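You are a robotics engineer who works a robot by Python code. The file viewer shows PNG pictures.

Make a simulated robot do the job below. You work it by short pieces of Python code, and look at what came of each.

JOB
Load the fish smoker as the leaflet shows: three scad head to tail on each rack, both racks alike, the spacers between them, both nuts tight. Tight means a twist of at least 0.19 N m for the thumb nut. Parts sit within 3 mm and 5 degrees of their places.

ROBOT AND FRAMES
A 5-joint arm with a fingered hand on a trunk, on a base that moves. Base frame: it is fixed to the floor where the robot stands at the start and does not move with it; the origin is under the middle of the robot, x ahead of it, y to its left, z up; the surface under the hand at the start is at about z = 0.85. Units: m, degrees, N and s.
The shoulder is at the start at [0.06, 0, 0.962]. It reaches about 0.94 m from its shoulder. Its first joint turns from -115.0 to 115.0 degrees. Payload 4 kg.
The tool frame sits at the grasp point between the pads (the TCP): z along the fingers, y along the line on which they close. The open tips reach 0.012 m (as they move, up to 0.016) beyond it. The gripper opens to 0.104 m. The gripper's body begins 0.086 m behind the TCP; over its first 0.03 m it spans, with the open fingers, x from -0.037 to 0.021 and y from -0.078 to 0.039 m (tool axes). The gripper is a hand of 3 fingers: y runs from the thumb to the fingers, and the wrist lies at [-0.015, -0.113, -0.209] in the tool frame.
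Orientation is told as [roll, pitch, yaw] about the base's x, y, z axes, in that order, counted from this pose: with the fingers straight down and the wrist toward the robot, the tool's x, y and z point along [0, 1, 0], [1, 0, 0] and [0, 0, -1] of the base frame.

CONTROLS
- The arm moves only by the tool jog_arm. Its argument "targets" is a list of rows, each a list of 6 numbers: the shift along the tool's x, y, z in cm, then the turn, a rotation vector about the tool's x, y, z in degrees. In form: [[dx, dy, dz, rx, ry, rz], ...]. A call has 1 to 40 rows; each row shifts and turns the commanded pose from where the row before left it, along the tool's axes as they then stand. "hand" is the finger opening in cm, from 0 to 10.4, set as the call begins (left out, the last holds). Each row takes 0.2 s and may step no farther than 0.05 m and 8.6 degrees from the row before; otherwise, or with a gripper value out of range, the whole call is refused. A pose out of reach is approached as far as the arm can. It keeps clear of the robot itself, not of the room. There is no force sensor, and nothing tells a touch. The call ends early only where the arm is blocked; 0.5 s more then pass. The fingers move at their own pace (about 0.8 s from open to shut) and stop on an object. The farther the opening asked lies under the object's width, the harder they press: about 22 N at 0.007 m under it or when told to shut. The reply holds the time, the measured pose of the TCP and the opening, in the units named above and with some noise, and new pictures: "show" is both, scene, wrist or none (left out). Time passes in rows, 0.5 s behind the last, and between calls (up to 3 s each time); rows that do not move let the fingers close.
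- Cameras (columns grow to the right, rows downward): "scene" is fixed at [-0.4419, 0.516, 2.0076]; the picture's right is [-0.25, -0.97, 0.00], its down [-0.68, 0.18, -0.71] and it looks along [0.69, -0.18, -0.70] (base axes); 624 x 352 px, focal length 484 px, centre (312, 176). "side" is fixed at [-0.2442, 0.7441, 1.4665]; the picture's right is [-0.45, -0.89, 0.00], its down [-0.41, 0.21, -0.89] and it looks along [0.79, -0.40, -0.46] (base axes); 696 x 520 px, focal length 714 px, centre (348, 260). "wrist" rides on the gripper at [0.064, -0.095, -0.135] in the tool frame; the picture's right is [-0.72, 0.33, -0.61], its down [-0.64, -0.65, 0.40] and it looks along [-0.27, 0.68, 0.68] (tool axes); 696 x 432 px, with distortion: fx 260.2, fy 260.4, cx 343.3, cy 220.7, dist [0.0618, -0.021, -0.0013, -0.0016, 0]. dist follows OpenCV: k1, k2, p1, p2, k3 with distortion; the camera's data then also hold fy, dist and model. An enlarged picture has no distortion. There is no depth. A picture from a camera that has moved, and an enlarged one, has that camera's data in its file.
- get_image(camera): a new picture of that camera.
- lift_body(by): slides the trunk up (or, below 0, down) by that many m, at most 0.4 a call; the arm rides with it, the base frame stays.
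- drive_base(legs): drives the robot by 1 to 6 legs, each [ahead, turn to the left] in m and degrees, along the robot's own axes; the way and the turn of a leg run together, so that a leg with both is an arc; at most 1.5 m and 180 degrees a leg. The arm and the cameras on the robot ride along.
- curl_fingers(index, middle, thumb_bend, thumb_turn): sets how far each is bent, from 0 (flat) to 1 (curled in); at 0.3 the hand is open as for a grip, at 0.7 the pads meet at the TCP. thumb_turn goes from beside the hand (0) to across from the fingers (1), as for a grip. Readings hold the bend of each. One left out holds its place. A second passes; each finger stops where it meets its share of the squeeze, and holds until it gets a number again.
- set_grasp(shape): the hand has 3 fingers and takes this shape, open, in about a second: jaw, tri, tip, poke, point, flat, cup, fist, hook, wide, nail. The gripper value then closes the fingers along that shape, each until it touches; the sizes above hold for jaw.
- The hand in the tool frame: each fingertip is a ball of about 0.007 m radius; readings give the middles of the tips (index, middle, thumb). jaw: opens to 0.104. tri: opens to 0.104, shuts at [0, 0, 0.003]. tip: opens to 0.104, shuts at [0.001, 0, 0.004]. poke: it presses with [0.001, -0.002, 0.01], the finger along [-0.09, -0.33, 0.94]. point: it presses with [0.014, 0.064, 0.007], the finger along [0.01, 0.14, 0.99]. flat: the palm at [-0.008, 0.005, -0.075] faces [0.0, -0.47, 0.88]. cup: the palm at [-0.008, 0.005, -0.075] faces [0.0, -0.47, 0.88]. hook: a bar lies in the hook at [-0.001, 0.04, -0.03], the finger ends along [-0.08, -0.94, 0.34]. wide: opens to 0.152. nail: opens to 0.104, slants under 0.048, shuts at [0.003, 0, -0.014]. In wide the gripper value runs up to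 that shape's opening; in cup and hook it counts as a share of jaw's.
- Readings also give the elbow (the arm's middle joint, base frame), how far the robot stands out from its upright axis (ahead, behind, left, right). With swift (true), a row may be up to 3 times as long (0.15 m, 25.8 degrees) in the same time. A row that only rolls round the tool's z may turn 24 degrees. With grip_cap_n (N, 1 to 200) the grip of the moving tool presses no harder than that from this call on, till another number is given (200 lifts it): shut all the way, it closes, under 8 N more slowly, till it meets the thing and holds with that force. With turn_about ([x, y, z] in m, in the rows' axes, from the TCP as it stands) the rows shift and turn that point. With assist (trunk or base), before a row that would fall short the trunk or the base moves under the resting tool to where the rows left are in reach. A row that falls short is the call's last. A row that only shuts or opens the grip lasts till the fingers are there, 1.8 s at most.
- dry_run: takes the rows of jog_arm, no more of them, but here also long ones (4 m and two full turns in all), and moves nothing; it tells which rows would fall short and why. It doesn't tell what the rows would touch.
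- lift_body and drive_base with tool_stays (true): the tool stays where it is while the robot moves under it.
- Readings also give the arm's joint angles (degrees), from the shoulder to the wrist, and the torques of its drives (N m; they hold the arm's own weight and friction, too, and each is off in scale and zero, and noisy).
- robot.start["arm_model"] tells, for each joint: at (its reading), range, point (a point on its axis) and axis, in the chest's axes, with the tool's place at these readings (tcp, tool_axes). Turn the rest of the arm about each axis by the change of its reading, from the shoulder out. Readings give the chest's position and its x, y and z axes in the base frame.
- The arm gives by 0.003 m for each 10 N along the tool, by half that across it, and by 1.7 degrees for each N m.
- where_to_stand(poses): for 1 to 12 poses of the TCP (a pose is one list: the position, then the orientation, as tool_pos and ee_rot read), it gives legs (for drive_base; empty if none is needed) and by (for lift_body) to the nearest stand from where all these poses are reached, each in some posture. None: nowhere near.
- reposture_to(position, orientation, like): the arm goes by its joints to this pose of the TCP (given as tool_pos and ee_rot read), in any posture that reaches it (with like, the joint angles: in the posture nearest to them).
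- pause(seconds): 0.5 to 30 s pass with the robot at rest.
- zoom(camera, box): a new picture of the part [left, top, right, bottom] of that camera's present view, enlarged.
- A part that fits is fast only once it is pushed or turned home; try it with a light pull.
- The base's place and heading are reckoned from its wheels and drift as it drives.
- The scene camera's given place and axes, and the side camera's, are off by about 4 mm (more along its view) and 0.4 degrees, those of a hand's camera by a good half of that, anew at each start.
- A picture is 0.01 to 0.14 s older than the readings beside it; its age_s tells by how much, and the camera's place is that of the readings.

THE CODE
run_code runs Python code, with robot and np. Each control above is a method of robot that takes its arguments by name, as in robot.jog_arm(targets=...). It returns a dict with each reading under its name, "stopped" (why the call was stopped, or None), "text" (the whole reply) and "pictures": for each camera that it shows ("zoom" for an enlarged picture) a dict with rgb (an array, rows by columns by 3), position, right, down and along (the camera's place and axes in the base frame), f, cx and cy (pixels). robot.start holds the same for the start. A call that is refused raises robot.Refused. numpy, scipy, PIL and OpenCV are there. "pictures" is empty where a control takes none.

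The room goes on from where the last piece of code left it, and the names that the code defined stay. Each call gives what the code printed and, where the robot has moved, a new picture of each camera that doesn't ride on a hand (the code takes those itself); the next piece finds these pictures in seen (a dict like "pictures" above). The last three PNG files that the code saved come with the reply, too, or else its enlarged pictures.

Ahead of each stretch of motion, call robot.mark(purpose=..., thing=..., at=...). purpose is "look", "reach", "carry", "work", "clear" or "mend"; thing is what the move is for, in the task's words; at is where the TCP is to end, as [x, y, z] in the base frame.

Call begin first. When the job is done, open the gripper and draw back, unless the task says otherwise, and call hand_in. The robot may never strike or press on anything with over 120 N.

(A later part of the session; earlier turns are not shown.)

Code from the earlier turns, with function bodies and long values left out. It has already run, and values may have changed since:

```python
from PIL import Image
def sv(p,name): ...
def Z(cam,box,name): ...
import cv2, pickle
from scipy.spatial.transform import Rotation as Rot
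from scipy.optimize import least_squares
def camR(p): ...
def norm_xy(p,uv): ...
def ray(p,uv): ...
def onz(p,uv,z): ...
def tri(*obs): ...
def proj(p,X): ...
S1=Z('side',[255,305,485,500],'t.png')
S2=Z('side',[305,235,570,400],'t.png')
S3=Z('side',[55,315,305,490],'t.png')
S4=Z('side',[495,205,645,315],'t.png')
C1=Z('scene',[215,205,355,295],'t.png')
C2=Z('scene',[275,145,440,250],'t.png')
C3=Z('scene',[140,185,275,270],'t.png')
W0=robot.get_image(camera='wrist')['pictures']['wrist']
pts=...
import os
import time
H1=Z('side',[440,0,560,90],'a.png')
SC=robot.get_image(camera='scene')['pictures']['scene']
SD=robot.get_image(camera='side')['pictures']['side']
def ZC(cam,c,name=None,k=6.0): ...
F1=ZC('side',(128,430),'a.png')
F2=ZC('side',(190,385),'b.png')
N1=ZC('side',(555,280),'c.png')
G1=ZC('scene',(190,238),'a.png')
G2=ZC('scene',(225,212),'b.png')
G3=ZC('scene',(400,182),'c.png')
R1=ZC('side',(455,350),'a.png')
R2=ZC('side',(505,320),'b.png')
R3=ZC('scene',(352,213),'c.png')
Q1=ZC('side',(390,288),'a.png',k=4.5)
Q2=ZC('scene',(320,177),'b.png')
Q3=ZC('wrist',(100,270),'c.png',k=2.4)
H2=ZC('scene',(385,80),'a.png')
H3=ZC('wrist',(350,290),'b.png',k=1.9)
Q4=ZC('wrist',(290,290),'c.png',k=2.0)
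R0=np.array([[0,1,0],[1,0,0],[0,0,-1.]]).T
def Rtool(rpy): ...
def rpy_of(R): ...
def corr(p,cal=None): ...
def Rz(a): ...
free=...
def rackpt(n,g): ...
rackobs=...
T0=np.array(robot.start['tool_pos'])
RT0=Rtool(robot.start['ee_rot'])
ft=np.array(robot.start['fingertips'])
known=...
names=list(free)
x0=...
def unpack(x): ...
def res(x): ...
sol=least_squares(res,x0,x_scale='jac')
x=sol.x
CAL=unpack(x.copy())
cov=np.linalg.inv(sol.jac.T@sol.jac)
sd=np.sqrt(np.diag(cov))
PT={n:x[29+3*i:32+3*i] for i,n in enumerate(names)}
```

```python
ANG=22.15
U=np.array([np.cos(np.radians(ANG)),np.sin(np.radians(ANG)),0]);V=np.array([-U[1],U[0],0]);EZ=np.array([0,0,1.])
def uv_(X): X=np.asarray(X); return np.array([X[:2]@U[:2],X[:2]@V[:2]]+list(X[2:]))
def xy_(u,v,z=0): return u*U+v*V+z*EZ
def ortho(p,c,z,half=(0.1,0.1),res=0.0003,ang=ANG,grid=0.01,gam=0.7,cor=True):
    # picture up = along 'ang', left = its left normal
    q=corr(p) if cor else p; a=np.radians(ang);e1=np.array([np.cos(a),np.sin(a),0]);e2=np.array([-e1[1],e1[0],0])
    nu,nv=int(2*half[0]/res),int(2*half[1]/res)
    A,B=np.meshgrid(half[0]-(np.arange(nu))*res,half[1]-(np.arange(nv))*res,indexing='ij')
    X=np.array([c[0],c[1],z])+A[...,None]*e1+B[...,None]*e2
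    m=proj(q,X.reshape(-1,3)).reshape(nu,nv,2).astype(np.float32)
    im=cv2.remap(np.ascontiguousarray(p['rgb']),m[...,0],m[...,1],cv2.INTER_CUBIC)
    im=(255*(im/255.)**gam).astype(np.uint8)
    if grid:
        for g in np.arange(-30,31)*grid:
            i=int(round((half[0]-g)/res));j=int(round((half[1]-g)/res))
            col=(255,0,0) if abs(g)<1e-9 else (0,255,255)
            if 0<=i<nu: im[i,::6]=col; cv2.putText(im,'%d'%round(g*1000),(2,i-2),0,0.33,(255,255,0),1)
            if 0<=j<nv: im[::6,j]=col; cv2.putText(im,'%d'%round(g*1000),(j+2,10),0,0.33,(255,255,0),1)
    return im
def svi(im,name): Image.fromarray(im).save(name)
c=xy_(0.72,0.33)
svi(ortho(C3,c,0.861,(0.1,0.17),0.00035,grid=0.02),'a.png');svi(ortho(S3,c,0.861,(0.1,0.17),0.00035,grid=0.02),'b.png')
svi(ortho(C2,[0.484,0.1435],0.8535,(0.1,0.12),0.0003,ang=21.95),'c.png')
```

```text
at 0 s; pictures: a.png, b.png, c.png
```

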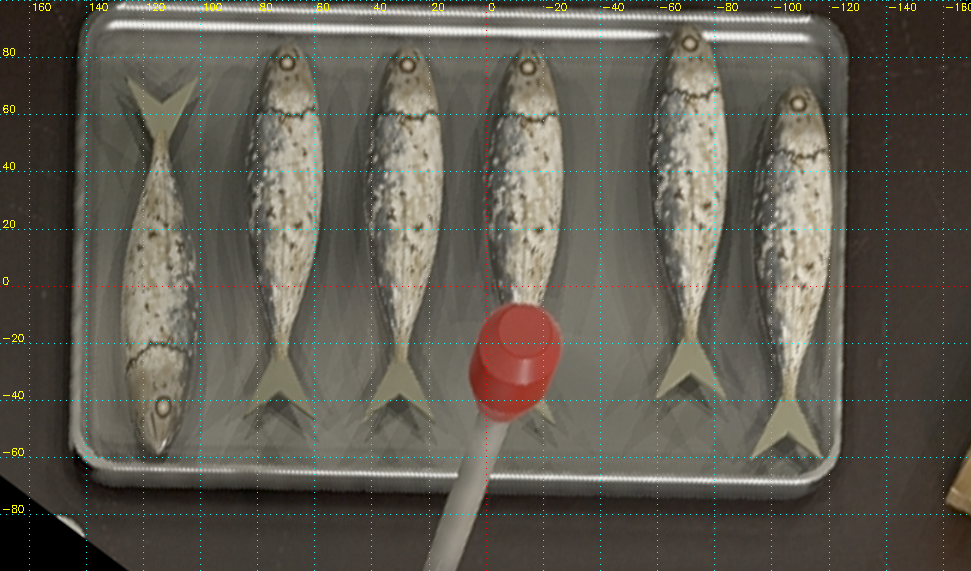

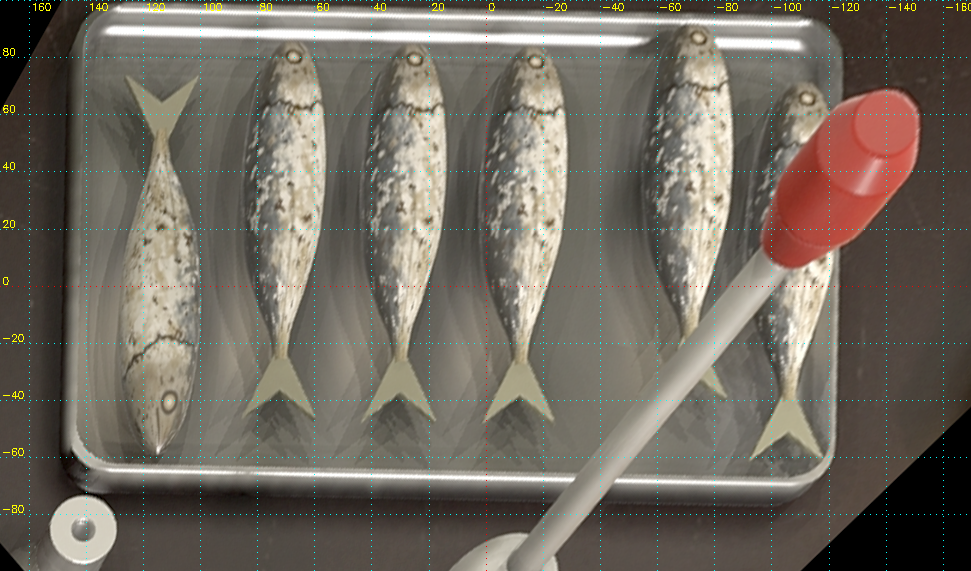

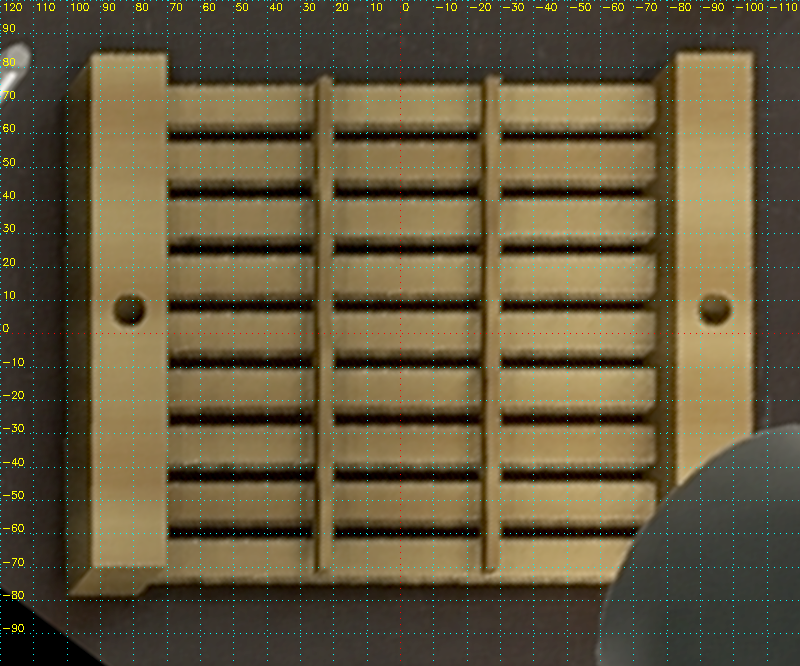

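```python
p=Z('scene',[330,170,624,352],'t.png');p['cam']='scene';RB=p
svi((255*(cv2.resize(p['rgb'],None,fx=1.5,fy=1.5)/255.)**0.6).astype(np.uint8),'a.png')
p=Z('side',[500,330,696,520],'t.png');p['cam']='side';RB2=p
svi((255*(p['rgb']/255.)**0.6).astype(np.uint8),'b.png')
p=Z('scene',[0,200,270,352],'t.png');p['cam']='scene'
svi((255*(p['rgb']/255.)**0.5).astype(np.uint8),'c.png');os.remove('t.png')
```

```text
at 0 s; pictures: a.png, b.png, c.png
```

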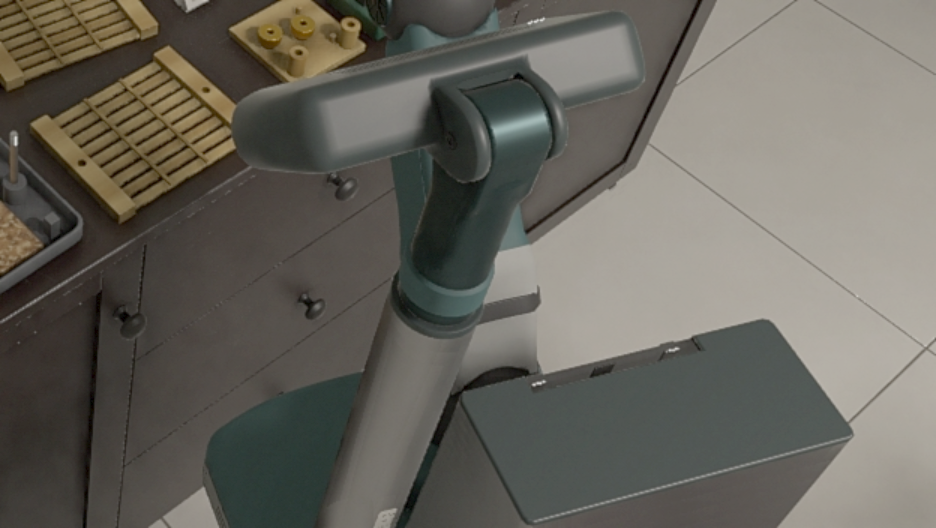

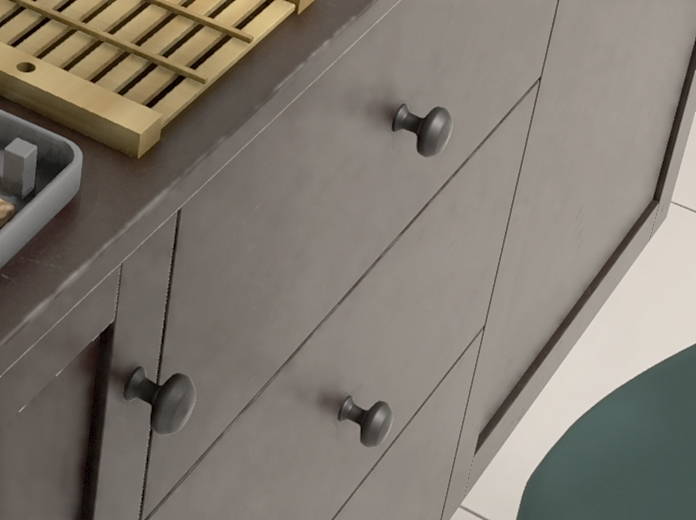

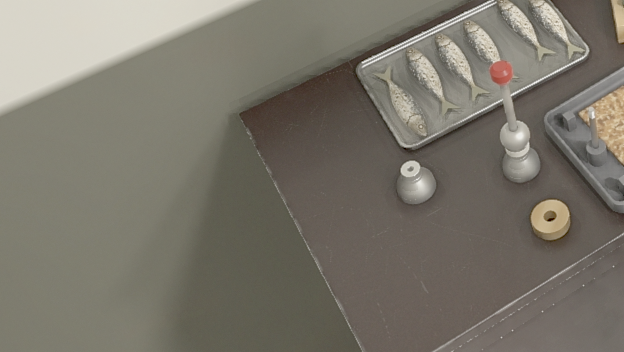

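```python
def T2(*obs): 
    X,e=tri(*[(corr(p),uv) for p,uv in obs]); return X,[float(k) for k in e]
for z in (0.2,0.25,0.3,0.35):
    print(z,[onz(corr(RB),np.array(q)/1.5,z)[:2].round(3) for q in [(205,475),(208,440),(250,408),(300,387),(360,372),(222,525)]])
    print('  ',[onz(corr(RB2),q,z)[:2].round(3) for q in [(520,515),(525,480),(570,425),(630,380),(695,345)]])
print('knob',uv_(T2((RB,(132/1.5,325/1.5)),(RB2,(175,403)))[0]),uv_(T2((RB,(346/1.5,188/1.5)),(RB2,(435,131)))[0]),uv_(T2((RB,(313/1.5,308/1.5)),(RB2,(377,423)))[0]))
for k in ('rodL','rodR','bossL','bossR','postLf','postLn','postRf','postRn','red'):
    X,e=T2(*pts[k]); PT.setdefault(k,X); print(k,X,uv_(X),e)
print('egg top',uv_(T2((S1,(232,35)),(C2,(41,178)))[0]))
for z in (1.0,1.1,1.2,1.3,1.4,1.5): print(z,[onz(corr(RB),np.array(q)/1.5,z)[:2].round(3) for q in [(462,395),(768,320),(853,432),(528,522),(240,130),(640,50),(440,300)]])
for n,q in dict(farleft=(103,247),leftedge=(157,351),front1=(235,327),front2=(380,232)).items(): print(n,uv_(onz(corr(SC),q,0.849)))
AM=robot.start['arm_model'];JI=[0,1,3,5,6]
def fk(q):  # q: five joints; pose in chest frame
    R=np.eye(3);t=np.zeros(3);P=[]
    for k,j in enumerate(JI):
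        ax=np.array(AM['axis'][j]);ax/=np.linalg.norm(ax);p=np.array(AM['point'][j]);P.append(R@p+t)
        Rj=Rot.from_rotvec(ax*np.radians(q[k]-AM['at'][j])).as_matrix()
        t=t+R@(p-Rj@p);R=R@Rj
    return R@np.array(AM['tcp'])+t,R@np.array(AM['tool_axes']).T,P
print(fk([-0.3,28.9,38.4,75.6,0.3]))
AX=np.array(AM['tool_axes'])@np.array(AM['axis'][6]);WP=np.array(AM['tool_axes'])@(np.array(AM['point'][5])-AM['tcp']);print(AX,WP)
```

```text
0.2 [array([0.396, 0.045]), array([0.444, 0.023]), array([ 0.476, -0.052]), array([ 0.489, -0.135]), array([ 0.49 , -0.229]), array([0.322, 0.047])]
   [array([ 0.502, -0.351]), array([ 0.528, -0.383]), array([ 0.556, -0.466]), array([ 0.57 , -0.557]), array([ 0.575, -0.645])]
0.25 [array([0.372, 0.058]), array([0.42 , 0.036]), array([ 0.451, -0.037]), array([ 0.464, -0.117]), array([ 0.464, -0.208]), array([0.301, 0.06 ])]
   [array([ 0.473, -0.308]), array([ 0.498, -0.339]), array([ 0.524, -0.418]), array([ 0.538, -0.505]), array([ 0.542, -0.59 ])]
0.3 [array([0.349, 0.071]), array([0.395, 0.05 ]), array([ 0.425, -0.021]), array([ 0.438, -0.099]), array([ 0.439, -0.188]), array([0.28 , 0.073])]
   [array([ 0.444, -0.264]), array([ 0.467, -0.294]), array([ 0.493, -0.371]), array([ 0.506, -0.454]), array([ 0.51 , -0.535])]
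0.35 [array([0.326, 0.084]), array([0.371, 0.064]), array([ 0.4  , -0.005]), array([ 0.412, -0.081]), array([ 0.413, -0.167]), array([0.259, 0.086])]
   [array([ 0.414, -0.221]), array([ 0.437, -0.25 ]), array([ 0.461, -0.323]), array([ 0.474, -0.402]), array([ 0.478, -0.481])]
knob [0.3887 0.0522 0.7113] [ 0.3865 -0.2739  0.7027] [ 0.3856 -0.2684  0.4568]
rodL [0.3647 0.4596 0.9534] [0.511  0.2882 0.9534] [0.0, 0.0]
rodR [0.4366 0.3003 0.9523] [0.5176 0.1135 0.9523] [0.1, 0.1]
bossL [0.3629 0.4601 0.879 ] [0.5096 0.2893 0.879 ] [0.0, 0.0]
bossR [0.4342 0.3014 0.8785] [0.5158 0.1155 0.8785] [0.0, 0.0]
postLf [0.4145 0.4849 0.8808] [0.5667 0.2928 0.8808] [0.9, 0.9]
postLn [0.3087 0.4348 0.8784] [0.4499 0.2863 0.8784] [0.7, 0.7]
postRf [0.4881 0.3263 0.8792] [0.5751 0.1182 0.8792] [0.1, 0.1]
postRn [0.3809 0.276  0.8775] [0.4569 0.112  0.8775] [0.3, 0.3]
red [0.3799 0.5508 1.0401] [0.5595 0.3669 1.0401] [0.0, 0.0]
egg top [0.6742 0.1148 0.8922]
1.0 [array([0.038, 0.029]), array([ 0.037, -0.252]), array([-0.069, -0.254]), array([-0.071,  0.031]), array([0.346, 0.103]), array([ 0.344, -0.322]), array([0.125, 0.006])]
1.1 [array([-0.009,  0.078]), array([-0.01 , -0.176]), array([-0.106, -0.177]), array([-0.108,  0.079]), array([0.268, 0.143]), array([ 0.267, -0.239]), array([0.069, 0.056])]
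1.2 [array([-0.057,  0.126]), array([-0.058, -0.1  ]), array([-0.143, -0.101]), array([-0.145,  0.127]), array([0.19 , 0.184]), array([ 0.189, -0.156]), array([0.013, 0.107])]
1.3 [array([-0.104,  0.174]), array([-0.105, -0.024]), array([-0.18 , -0.025]), array([-0.181,  0.175]), array([0.112, 0.225]), array([ 0.111, -0.073]), array([-0.043,  0.157])]
1.4 [array([-0.152,  0.222]), array([-0.152,  0.052]), array([-0.217,  0.051]), array([-0.218,  0.223]), array([0.034, 0.266]), array([0.033, 0.01 ]), array([-0.1  ,  0.208])]
1.5 [array([-0.2 ,  0.27]), array([-0.2  ,  0.128]), array([-0.254,  0.127]), array([-0.255,  0.271]), array([-0.044,  0.307]), array([-0.045,  0.093]), array([-0.156,  0.258])]
farleft [0.8517 0.6164 0.849 ]
leftedge [0.4554 0.6221 0.849 ]
front1 [0.3951 0.4335 0.849 ]
front2 [ 0.4021 -0.0801  0.849 ]
(array([0.6832, 0.0185, 0.2414]), array([[-0.0011,  1.    ,  0.0018],
       [ 1.    ,  0.0011,  0.0033],
       [ 0.0033,  0.0018, -1.    ]]), [array([ 0.06  , -0.0001, -0.0999]), array([ 0.06  , -0.0001,  0.0001]), array([0.2567, 0.0009, 0.2791]), array([0.5695, 0.0026, 0.4504]), array([0.6117, 0.0028, 0.3946])])
[-0.      0.6018  0.7987] [-0.0151 -0.1134 -0.2093]
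at 0 s; pictures: none, as the robot has not moved
```

```python
def simdrive(st,legs):
    x,y,h=st
    for a,t in legs:
        tr=np.radians(t);ch=a*(np.sinc(tr/2/np.pi));m=np.radians(h)+tr/2
        x+=ch*np.cos(m);y+=ch*np.sin(m);h+=t
    return np.array([x,y,h])
st=robot.start['robot x, y, heading']
e=simdrive(st,[[-0.07,112.15]]);print(uv_(e[:2]))
legs=[[-0.07,112.15],[round(-0.123-uv_(e[:2])[1],4),0]];print(legs,uv_(simdrive(st,legs)[:2]))
RACKN=np.array([0.484,0.1435,0.849]);RACKF=np.array([0.6797,0.1939,0.849])
robot.mark(purpose='reach',thing='rack',at=[0.484,0.1435,0.87])
LAST=robot.drive_base(legs=legs);print(LAST['text'])
def wrist(name=None,gam=0.8):
    p=robot.get_image(camera='wrist')['pictures']['wrist'];p['cam']='wrist'
    if name: svi((255*(p['rgb']/255.)**gam).astype(np.uint8),name)
    return p
W1=wrist('a.png')
```

```text
[-0.0502 -0.0351]
[[-0.07, 112.15], [np.float64(-0.0879), 0]] [-0.0502 -0.123 ]
time_s: 6.5
tool_pos: [-0.2793, 0.4917, 1.2029]
ee_rot: [0.2, 0.1, 113.0]
width: 0.1035
shape: jaw
bend: [0.3, 0.3, 0.3, 0.97]
fingertips: [[0.0062, 0.0578, 0.0038], [-0.011, 0.0591, 0.0037], [0.0004, -0.0586, 0.0025]]
joint angles: [-0.3, 28.9, 0.0, 38.4, 0.0, 75.6, 0.3]
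joint torques: [-0.18, -15.18, -0.64, -6.29, -0.01, -0.58, 0.09]
elbow: [-0.0987, 0.1041, 1.2409]
trunk travel left (down, up): [-0.475, 0.515]
robot x, y, heading: [0.0039, -0.1312, 112.7]
stands out: [0.759, 0.286, 0.326, 0.326]
chest position: [0.002, -0.1311, 0.9613]
chest axes: [[-0.388, 0.9217, 0.0001], [-0.9217, -0.388, 0.0], [0.0, -0.0001, 1.0]]
at 6 s; pictures: scene, side, a.png
```

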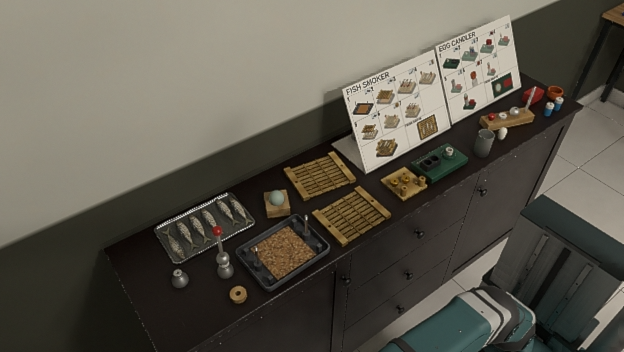

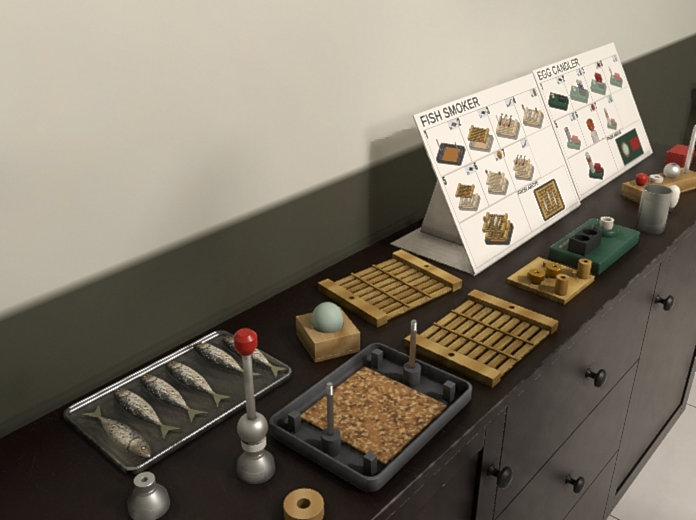

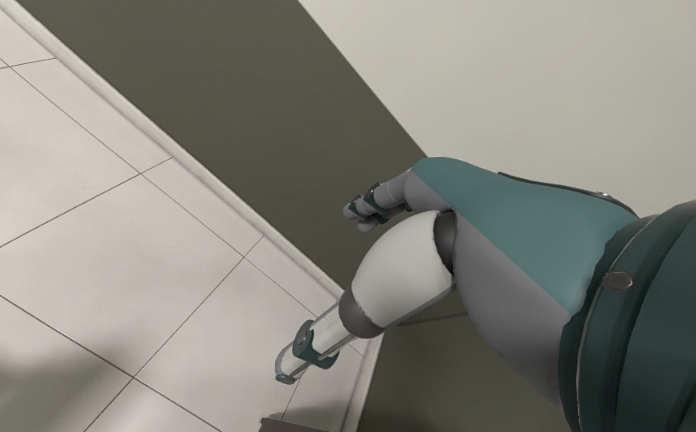

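```python
for q in [(57,58),(172,158),(262,236),(320,290),(362,345),(352,390),(343,428),(262,419)]:
    print(q,uv_(onz(corr(W1),q,0.0)))
print(uv_(onz(corr(W1),(262,419),0.849)))
B1=ZC('side',(335,420),'a.png');B2=ZC('scene',(283,250),'b.png');L1=ZC('scene',(415,125),'c.png')
```

```text
(57, 58) [-1.2241  1.3577  0.    ]
(172, 158) [-0.6208  1.3183  0.    ]
(262, 236) [-0.0283  1.2802  0.    ]
(320, 290) [0.4418 1.2354 0.    ]
(362, 345) [0.8529 1.1193 0.    ]
(352, 390) [0.8714 0.8809 0.    ]
(343, 428) [0.8809 0.7148 0.    ]
(262, 419) [0.4576 0.5886 0.    ]
[0.0795 0.5105 0.849 ]
at 6 s; pictures: a.png, b.png, c.png
```

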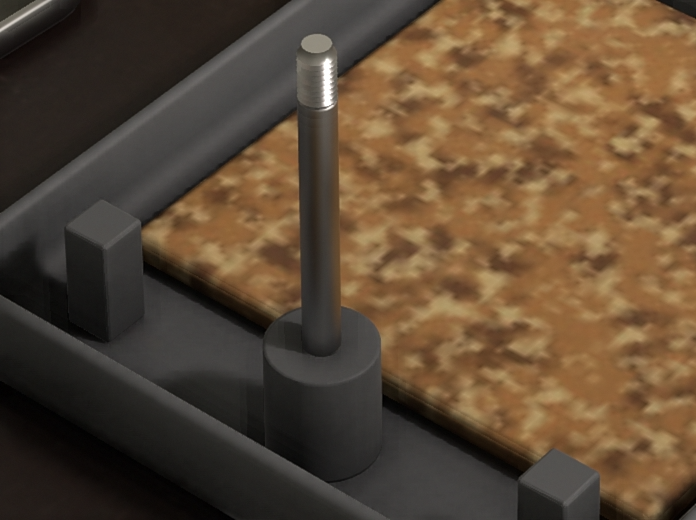

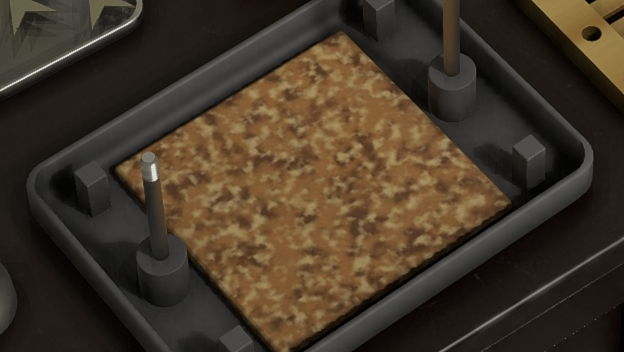

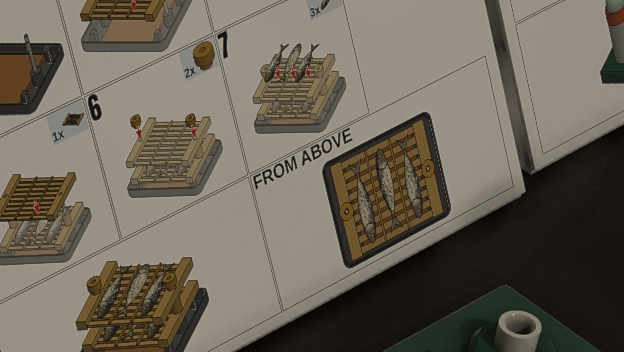

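```python
r=robot.get_image(camera='wrist');print(r.keys());print(r['text'])
ps=np.array([robot.get_image(camera='wrist')['pictures']['wrist']['position'] for i in range(4)]);print(ps)
r=robot.dry_run(targets=[[0,0,1,0,0,0]]);print(r.keys());print(r['text'])
print(robot.dry_run(targets=[[0,0,0,0,0,1.0]])['text']);print(robot.dry_run(targets=[[0,0,0,0,0,3.0]])['text']);print(robot.dry_run(targets=[[0,0,0,0,0,6.0]])['text'])
```

```text
dict_keys(['stopped', 'text', 'taken', 'pictures'])
taken
[[-0.3018  0.3777  1.3369]
 [-0.3018  0.3777  1.3369]
 [-0.3018  0.3777  1.3369]
 [-0.3018  0.3777  1.3369]]
dict_keys(['stopped', 'text', 'every row is in reach', 'fingertips at the last pose, as now bent (base frame)', 'pictures'])
every row is in reach
fingertips at the last pose, as now bent (base frame): [[-0.308, 0.542, 1.19], [-0.293, 0.55, 1.189], [-0.257, 0.437, 1.191]]
every row is in reach
fingertips at the last pose, as now bent (base frame): [[-0.307, 0.542, 1.2], [-0.292, 0.55, 1.199], [-0.258, 0.436, 1.201]]
every row is in reach
fingertips at the last pose, as now bent (base frame): [[-0.305, 0.543, 1.2], [-0.289, 0.55, 1.199], [-0.26, 0.435, 1.201]]
would fall short: row 1 (row 1: the arm is stretched; short by 0.002 m and 4.0 degrees; no clear posture reaches the last pose from here; with assist the robot looks for a place from which the rows are in reach)
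fingertips at the last pose, as now bent (base frame): [[-0.302, 0.545, 1.2], [-0.286, 0.551, 1.199], [-0.262, 0.434, 1.201]]
at 6 s; pictures: scene, side
```

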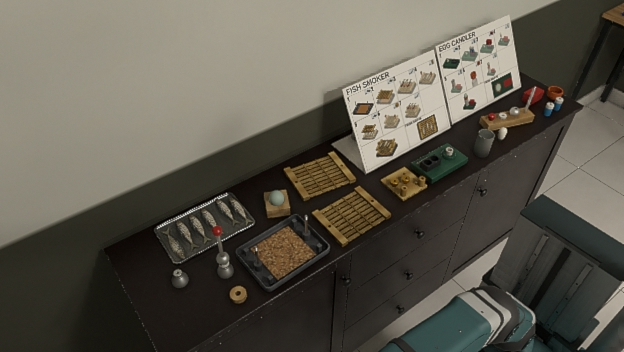

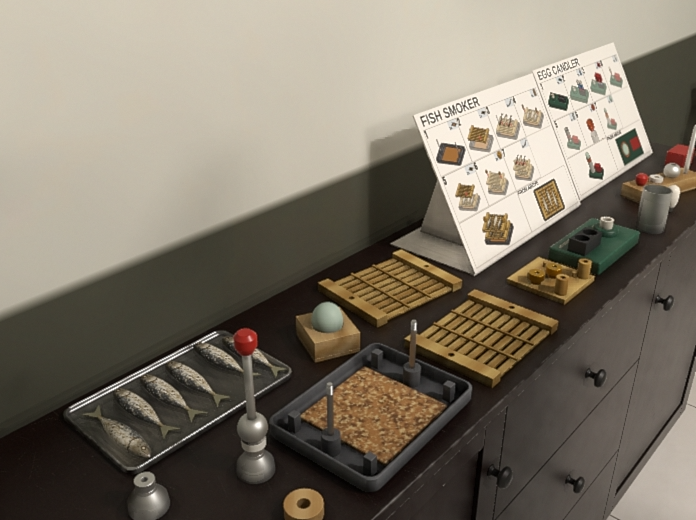

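```python
FK_='fingertips at the last pose, as now bent (base frame)'
def get_cmd():
    tips=np.array(LAST['fingertips']);A=[];B=[]
    for d in [(1.5,0,0),(-1.5,0,0),(0,1.5,0),(0,-1.5,0),(0,0,1.5),(0,0,-1.5),(0,0,0)]:
        r=robot.dry_run(targets=[[100*d[0],100*d[1],100*d[2],0,0,0]])
        A+=list(tips+d);B+=list(np.array(r[FK_]))
    A=np.array(A);B=np.array(B);R=Rot.align_vectors(B-B.mean(0),A-A.mean(0))[0].as_matrix()
    return B.mean(0)-R@A.mean(0),R
t0=time.time();P,R=get_cmd();print(time.time()-t0,P,rpy_of(R),LAST['tool_pos'],LAST['ee_rot'])
def chest(rd=None):
    rd=rd or LAST;Rc=np.array(rd['chest axes']).T;u,s,vt=np.linalg.svd(Rc);return np.array(rd['chest position']),u@vt
def q_of(rd=None): return np.array((rd or LAST)['joint angles'])[JI]
c,Rc=chest();p,Rr,_=fk(q_of());print(c+Rc@p,rpy_of(Rc@Rr))
```

```text
3.0448930263519287 [-0.2795  0.4909  1.2033] [  0.1625  -0.0001 112.9403] [-0.2793, 0.4917, 1.2029] [0.2, 0.1, 113.0]
[-0.2801  0.4914  1.2028] [  0.1895  -0.1113 112.8918]
at 6 s; pictures: scene, side
```

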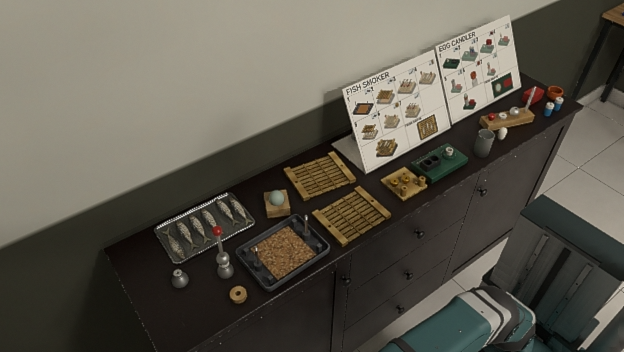

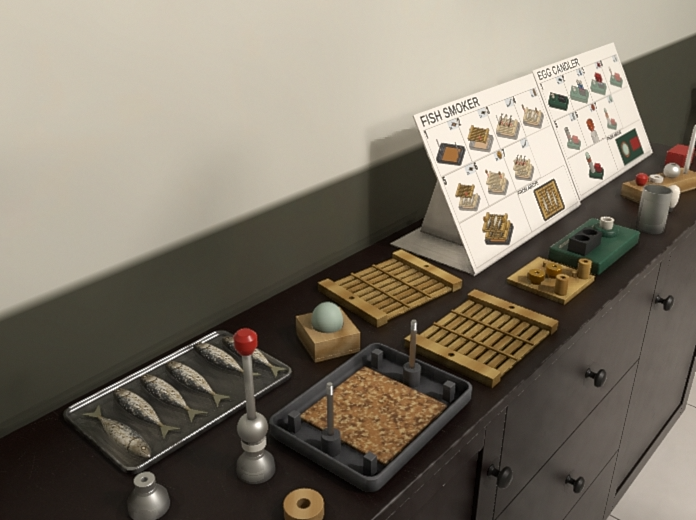

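```python
B0=np.degrees(np.arctan2(0.6018,0.7987));AX=np.array([0,np.sin(np.radians(B0)),np.cos(np.radians(B0))])
def Ry(a): return Rot.from_euler('y',a,degrees=True).as_matrix()
def Rax(ax,a): return Rot.from_rotvec(np.array(ax,float)*np.radians(a)).as_matrix()
OD=[np.eye(3),np.zeros(3)]   # true = OD[0]@reckoned+OD[1]
def r2t(P,R=None): return (OD[0]@P+OD[1]) if R is None else (OD[0]@P+OD[1],OD[0]@R)
def t2r(P,R=None): return OD[0].T@(P-OD[1]) if R is None else (OD[0].T@(P-OD[1]),OD[0].T@R)
def shoulder():
    x,y,h=LAST['robot x, y, heading'];c,Rc=chest();c2=np.array([(x+c[0])/2,(y+c[1])/2,c[2]])
    return r2t(c2+Rz(h)@np.array([0.06,0,0]))
def Rof(th,be,ro): return Rz(th)@Ry(-(be-B0))@R0@Rax(AX,ro)
def plane(P,be,ro,S=None):
    S=shoulder() if S is None else S;d=np.array(P)-S
    lat=(Rof(0,be,ro)@WP)[1]
    return np.degrees(np.arctan2(d[1],d[0])+np.arcsin(lat/np.hypot(d[0],d[1])))
def pose5(w,S=None): return np.array(w[:3],float),Rof(plane(w[:3],w[3],w[4],S),w[3],w[4])
def to5(P,R,S=None):
    S=shoulder() if S is None else S;W=P+R@WP;th=np.degrees(np.arctan2(*(W-S)[1::-1]));a=Rz(-th)@R@AX
    be=np.degrees(np.arctan2(a[0],-a[2]));M=Rof(th,be,0).T@R
    ro=np.degrees(Rot.from_matrix(M).as_rotvec()@AX)
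    return np.r_[P,be,ro]
CMD=[P,R]  # commanded pose, reckoned frame
def rows_to(poses,start=None):
    P,R=start or CMD;rows=[]
    for Pt,Rt in poses:
        Pn,Rn=t2r(Pt,Rt);rows.append([float(v) for v in np.r_[100*R.T@(Pn-P),np.degrees(Rot.from_matrix(R.T@Rn).as_rotvec())].round(4)]);P,R=Pn,Rn
    return rows
def timed(dense,vmax,wmax,acc=0.4,vend=None):
    # dense: list of poses -> picks rows with ramps
    ds=[max(np.linalg.norm(b[0]-a[0])/vmax,np.degrees(Rot.from_matrix(a[1].T@b[1]).magnitude())/wmax,1e-9) for a,b in zip(dense,dense[1:])]
    s=np.r_[0,np.cumsum(ds)];L=s[-1];ss=np.linspace(0,L,400);mid=(ss[1:]+ss[:-1])/2
    v=np.minimum(1,np.minimum(np.sqrt(2*acc*mid),np.sqrt(2*(vend or acc)*(L-mid))));t=np.r_[0,np.cumsum(np.diff(ss)/v)]
    n=max(1,int(np.ceil(t[-1]-0.3)));sk=np.interp(np.linspace(0,t[-1],n+1)[1:],t,ss)
    return np.interp(sk,s,np.arange(len(s)))
def smooth_path(W,blend=0.04):
    W=[np.array(w,float) for w in W];sc=np.array([1,1,1,0.004,0.004]);out=[W[0]]
    for i in range(1,len(W)):
        if i<len(W)-1:
            l1=np.linalg.norm((W[i]-W[i-1])*sc);l2=np.linalg.norm((W[i+1]-W[i])*sc)
            a=W[i]+(W[i-1]-W[i])*min(0.5,blend/max(l1,1e-9));b=W[i]+(W[i+1]-W[i])*min(0.5,blend/max(l2,1e-9))
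            out+=list(np.linspace(out[-1],a,25)[1:]);out+=[(1-t)**2*a+2*t*(1-t)*W[i]+t*t*b for t in np.linspace(0,1,16)[1:]]
        else: out+=list(np.linspace(out[-1],W[i],25)[1:])
    return np.array(out)
def cur5(): return to5(*r2t(*CMD))
def plan(W,vmax=0.042,wmax=7.5,blend=0.04,acc=0.4,vend=None,start=None):
    S=shoulder();w0=cur5() if start is None else start;D=smooth_path([w0]+list(W),blend);k=timed([pose5(w,S) for w in D],vmax,wmax,acc,vend)
    return [pose5(np.array([np.interp(i,np.arange(len(D)),D[:,j]) for j in range(5)]),S) for i in k]
def brief(r):
    Pm,Rm=r2t(np.array(r['tool_pos']),Rtool(r['ee_rot']));Pc,Rc_=r2t(*CMD)
    print('t',r['time_s'],'stopped',r['stopped'],'| true',Pm.round(4),'uv',uv_(Pm)[:2].round(4),'rpy',rpy_of(Rm).round(1),'| err mm',(1000*(Pm-Pc)).round(1),'deg',np.degrees(Rot.from_matrix(Rm@Rc_.T).as_rotvec()).round(1))
    print('   w',r['width'],'bend',r['bend'],'tips',r['fingertips'],'q',q_of(r),'tq',np.array(r['joint torques'])[JI],'trunk',r['trunk travel left (down, up)'])
def sync():
    CMD[:]=get_cmd()
def run(poses,**kw):
    global LAST
    rows=rows_to(poses)
    for i in range(0,len(rows),40):
        LAST=robot.jog_arm(targets=rows[i:i+40],**kw)
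        if LAST['stopped']: print(LAST['text']);sync();brief(LAST);return False
    CMD[:]=t2r(*poses[-1]);brief(LAST);return True
def dry(poses):
    rows=rows_to(poses);r=robot.dry_run(targets=rows[:40]);print(len(rows),'rows:',r['text'].split('\n')[0]);return 'every row' in r['text']
def mark(purpose,thing,P): robot.mark(purpose=purpose,thing=thing,at=[round(float(v),4) for v in t2r(np.array(P[:3],float))])
S=shoulder();print(uv_(S),cur5())
def polar(r,deg,z): return S[:2].tolist() and [S[0]+r*np.cos(np.radians(deg)),S[1]+r*np.sin(np.radians(deg)),z]
W=[polar(0.6,95,1.2)+[B0,0],polar(0.58,75,1.18)+[B0,0],polar(0.56,55,1.13)+[B0,0],polar(0.55,36,1.05)+[B0,0],[0.484,0.1435,0.94,B0,0]]
ps=plan(W,blend=0.1,vmax=0.046)
if dry(ps):
    mark('reach','rack',[0.484,0.1435,0.94])
    LAST=robot.set_grasp(shape='wide');print(LAST['width'],LAST['fingertips'],LAST['bend'])
    run(ps,hand=15.2);print(LAST['stands out'])
    W2=wrist('a.png')
```

```text
[-0.0473 -0.0626  0.9613] [-0.2795  0.4909  1.2033 36.9975  0.3013]
24 rows: every row is in reach
0.1511 [[0.0062, 0.0823, -0.0139], [-0.0116, 0.0823, -0.0117], [0.0005, -0.083, -0.0139]] [0.15, 0.17, 0.0, 1.0]
t 12.7 stopped None | true [0.4819 0.1445 0.9395] uv [ 0.5008 -0.0479] rpy [-0.1  0.1 22.1] | err mm [-2.1  1.  -0.5] deg [-0.1  0.1  0.2]
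   w 0.1518 bend [0.14, 0.16, 0.0, 1.0] tips [[0.0066, 0.0833, -0.0148], [-0.0104, 0.0821, -0.0132], [0.0002, -0.0845, -0.0149]] q [ 90.7  11.9 106.7  24.5   0. ] tq [  0.62 -11.83  -6.79  -0.5    0.07] trunk [-0.475, 0.515]
[0.286, 0.286, 0.326, 0.646]
at 13 s; pictures: scene, side, a.png
```

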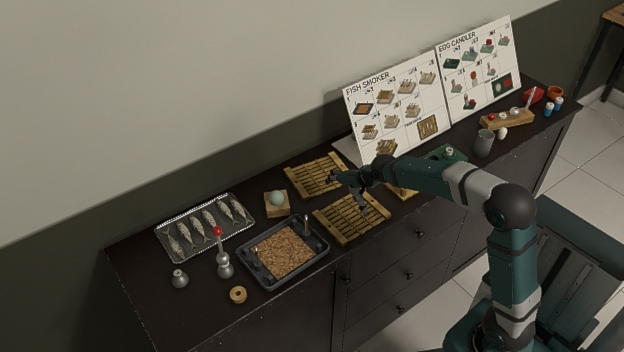

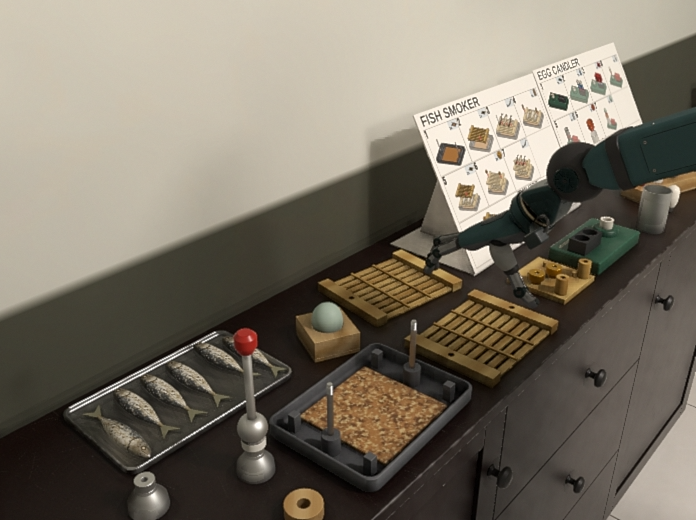

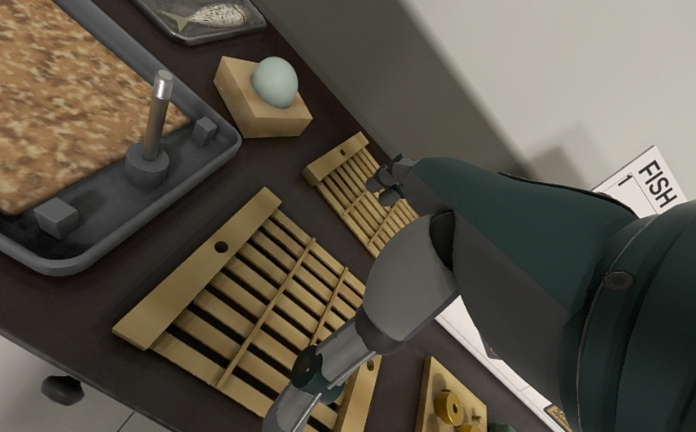

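```python
WA=ZC('wrist',(200,150),'a.png',k=2.0);WB=ZC('wrist',(290,320),'b.png',k=1.9);HS=ZC('side',(480,275),'c.png',k=5)
```

```text
at 13 s; pictures: a.png, b.png, c.png
```

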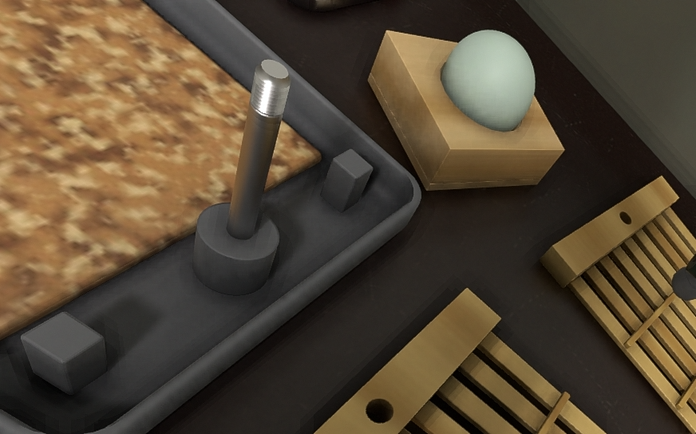

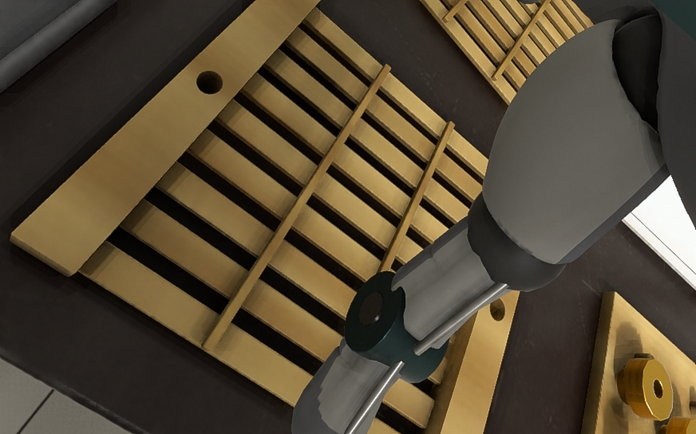

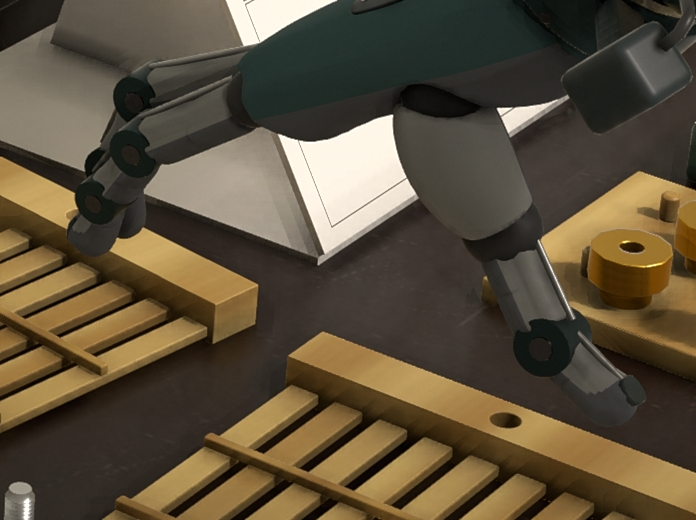

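```python
TZ=x[18];RG=x[19:23].copy();RN=x[23:26].copy();RF=x[26:29].copy()
def rk(c,n,z=None): return np.r_[c[:2],TZ if z is None else z]+Rz(c[2])@rackpt(n,RG)
_corr=corr
def corr(p,cal=None,od=None):
    q=_corr(p,cal)
    if p['cam']=='wrist':
        od=od or p.get('od') or OD
        q['position']=od[0]@q['position']+od[1]
        for k in ('right','down','along'): q[k]=od[0]@q[k]
    return q
for p in (W0,Q3,H3,Q4): p['od']=[np.eye(3),np.zeros(3)]
def locate(obs,dof=4,apply=True):
    # obs: (X true, picture, uv) for wrist pictures; or (X reckoned, fixed picture, uv, 'h') for hand points
    c=np.array(LAST['tool_pos'])
    def mk(v):
        v=np.r_[v,np.zeros(6-len(v))];R=Rot.from_rotvec(np.radians([v[4],v[5],v[2]])).as_matrix();return [R,c-R@c+np.array([v[0],v[1],v[3]])]
    def f(v):
        od=mk(v);r=[]
        for o in obs:
            if len(o)>3: r+=list((proj(corr(o[1]),od[0]@o[0]+od[1])[0]-o[2])/2)
            else: r+=list(proj(corr(o[1],od=od),o[0])[0]-o[2])
        return np.array(r)
    v0=np.zeros(dof);v0[:2]=(r2t(c)-c)[:2];v0[2]=np.degrees(np.arctan2(OD[0][1,0],OD[0][0,0]))
    s=least_squares(f,v0,x_scale='jac');print('drift dx,dy,dyaw,dz,rx,ry',s.x.round(4),'res',s.fun.round(1))
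    if apply: OD[:]=mk(s.x)
    return s.x
obs=[(PT['rodR'],WA,(274,69)),(rk(RN,'Lh'),WA,(379,410)),(rk(RN,'Lfl'),WA,(468,288)),(rk(RN,'Lfr'),WA,(500,318)),(rk(RF,'Lh'),WA,(626,217)),(rk(RF,'Lfl'),WA,(662,176)),(rk(RF,'Lnl'),WA,(553,243)),
(rk(RN,'Lh'),WB,(209,82)),(rk(RN,'Lnl'),WB,(10,237)),(rk(RN,'Lnr'),WB,(72,273)),(rk(RN,'Rh'),WB,(497,310)),(PT['nut1'],WB,(658,388)),(PT['b1'],WB,(604,293))]
locate(obs,6);locate(obs,4)
def toolpt(p,uv,xt):
    Pm,Rm=r2t(np.array(LAST['tool_pos']),Rtool(LAST['ee_rot']));o,d=ray(corr(p),uv);o=Rm.T@(o-Pm);d=Rm.T@d
    return o+d*(xt-o[0])/d[0]
for n,q,xt in [('itip',(90,234),0.0066),('iDIP',(91,204),0.016),('iPIP',(130,157),0.018),('iMCP',(252,100),0.012),('ttip',(612,399),0.0),('tIP',(540,349),0.010),('tMCP',(503,237),0.0),('cam',(620,78),0.064)]: print(n,toolpt(HS,q,xt))
```

```text
drift dx,dy,dyaw,dz,rx,ry [-0.0106  0.0211  2.2721  0.0009 -0.6717 -0.1071] res [ 0.4 -1.4  0.   1.5 -1.  -0.5  0.9  0.3 -0.6  0.4 -0.1 -1.4 -0.9  2.4 -0.1  0.8 -0.1 -2.   0.9  1.5 -2.2 -0.4 -4.7  0.7  7.3 -1.2]
drift dx,dy,dyaw,dz,rx,ry [-0.0107  0.02    2.398   0.0012] res [-2.  -0.1 -0.2  1.3 -1.5  0.3  0.4  0.8 -1.1  1.5 -0.7 -0.  -1.5  3.4 -0.3  0.6  0.4 -3.7  1.  -0.3 -0.9 -0.8 -1.3  0.9  9.9 -1.1]
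itip [ 0.0066  0.0872 -0.0124]
iDIP [ 0.016   0.0817 -0.0284]
iPIP [ 0.018   0.068  -0.0493]
iMCP [ 0.012   0.0326 -0.0763]
ttip [ 0.     -0.0803 -0.0131]
tIP [ 0.01   -0.0618 -0.0271]
tMCP [ 0.     -0.0427 -0.0518]
cam [ 0.064  -0.0972 -0.1417]
at 13 s; pictures: none, as the robot has not moved
```

```python
def toolpt0(p,uv,xt):
    o,d=ray(corr(p),uv);o=RT0.T@(o-T0);d=RT0.T@d
    return o+d*(xt-o[0])/d[0]
for n,q,xt in [('itip',(138,387),0.0062),('iDIP',(130,341),0.016),('iPIP',(150,260),0.018),('iMCP',(212,112),0.012),('ttip',(414,468),0.0),('tIP',(379,390),0.010),('tMCP',(384,260),0.0)]: print(n,toolpt0(H1,q,xt))
Z('side',[505,275,550,312],'a.png');Z('side',[412,228,462,280],'b.png');Z('wrist',[240,320,380,432],'c.png')
```

```text
itip [0.0062 0.0596 0.0036]
iDIP [ 0.016   0.0516 -0.0119]
iPIP [ 0.018   0.0421 -0.0361]
iMCP [ 0.012   0.027  -0.0775]
ttip [ 0.     -0.0576  0.0026]
tIP [ 0.01   -0.0523 -0.0179]
tMCP [ 0.     -0.0368 -0.0479]
at 13 s; pictures: a.png, b.png, c.png
```

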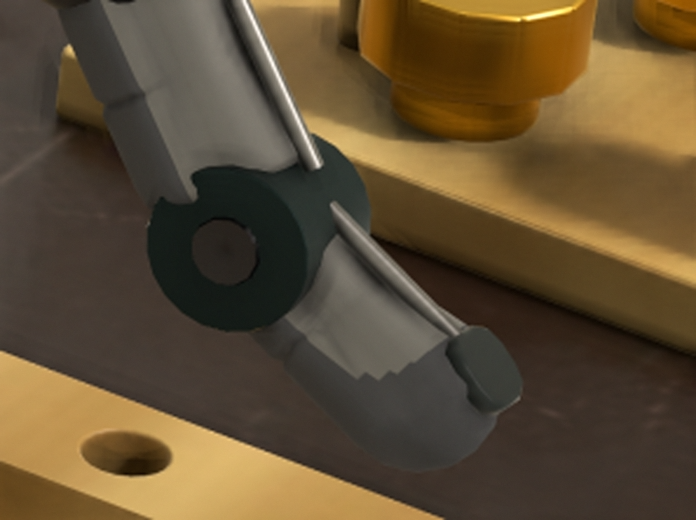

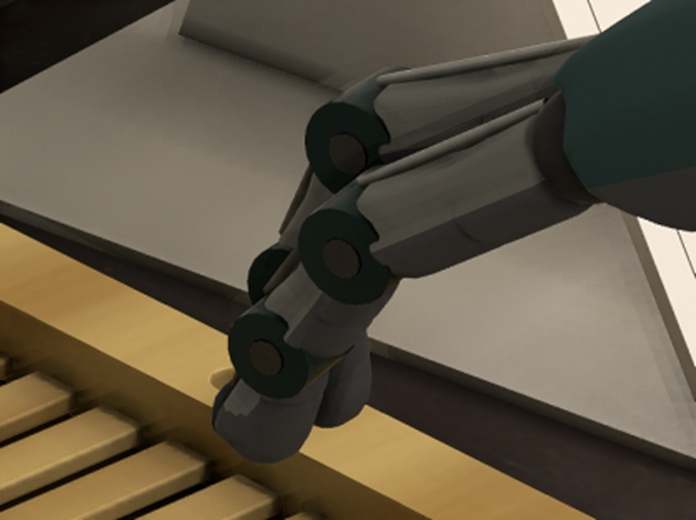

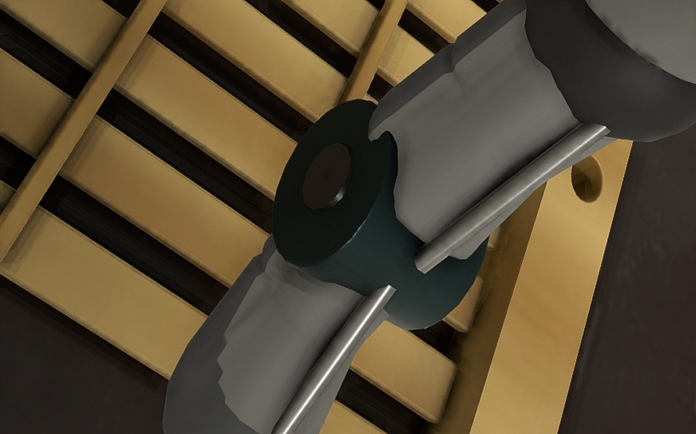

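```python
TIPS=[]
def hd(t): t=np.array(t);return np.c_[t[...,0],t[...,1]*AX[2]-t[...,2]*AX[1],t[...,1]*AX[1]+t[...,2]*AX[2]]*1000
def curl(**kw):
    global LAST
    LAST=robot.curl_fingers(**kw);TIPS.append((kw,LAST['bend'],LAST['fingertips']))
    print('bend',LAST['bend'],'w',LAST['width'],'stopped',LAST['stopped'],'tips',LAST['fingertips']);print('   x,h,d',hd(LAST['fingertips']).round(1).tolist())
mark('reach','rack',[0.484,0.1435,0.94])
curl(index=0.82,middle=0.76,thumb_bend=0.45,thumb_turn=0.97)
HS2=Z('side',[440,215,540,305],'a.png');HS2['cam']='side';W3=wrist('b.png')
```

```text
bend [0.41, 0.39, 0.36, 0.97] w 0.0844 stopped None tips [[0.0111, 0.0459, 0.0009], [-0.0127, 0.0485, 0.0002], [0.0033, -0.0535, 0.0024]]
   x,h,d [[11.1, 36.1, 28.3], [-12.7, 38.6, 29.3], [3.3, -44.2, -30.3]]
at 14 s; pictures: scene, side, a.png, b.png
```

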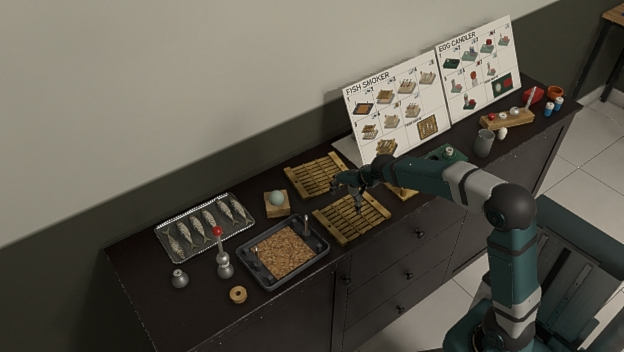

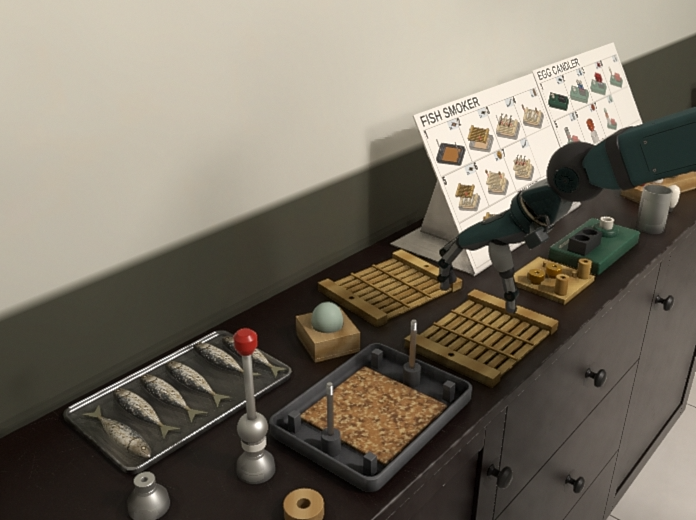

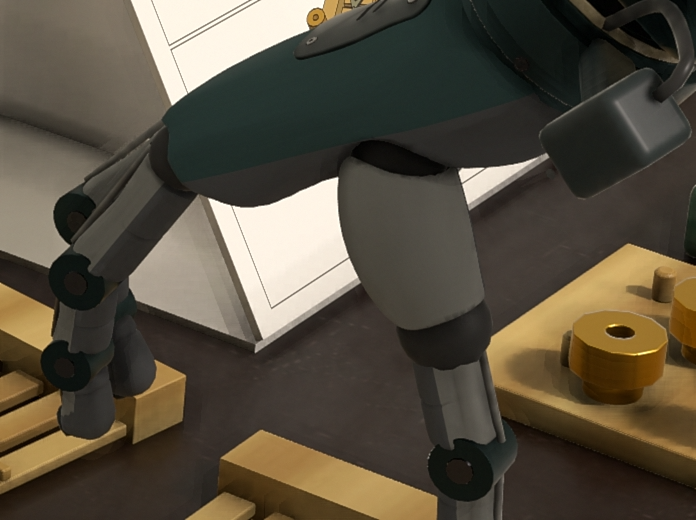

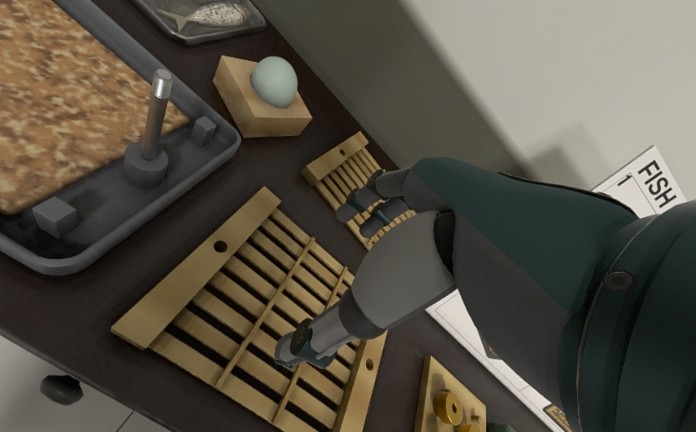

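```python
LAST=robot.pause(seconds=0.5);print(LAST['time_s'],LAST['bend'],LAST['fingertips'],LAST['shape']);print(hd(LAST['fingertips']))
HS2=Z('side',[440,215,540,305],'a.png');HS2['cam']='side';W3=wrist('b.png')
```

```text
14.4 [0.59, 0.51, 0.45, 0.97] [[0.0087, 0.0243, 0.0007], [-0.0123, 0.0332, 0.0017], [0.0042, -0.0414, 0.0035]] fingers
[[  8.7     18.9863  15.1822]
 [-12.3     25.4927  21.3366]
 [  4.2    -35.171  -22.1181]]
at 14 s; pictures: scene, side, a.png, b.png
```

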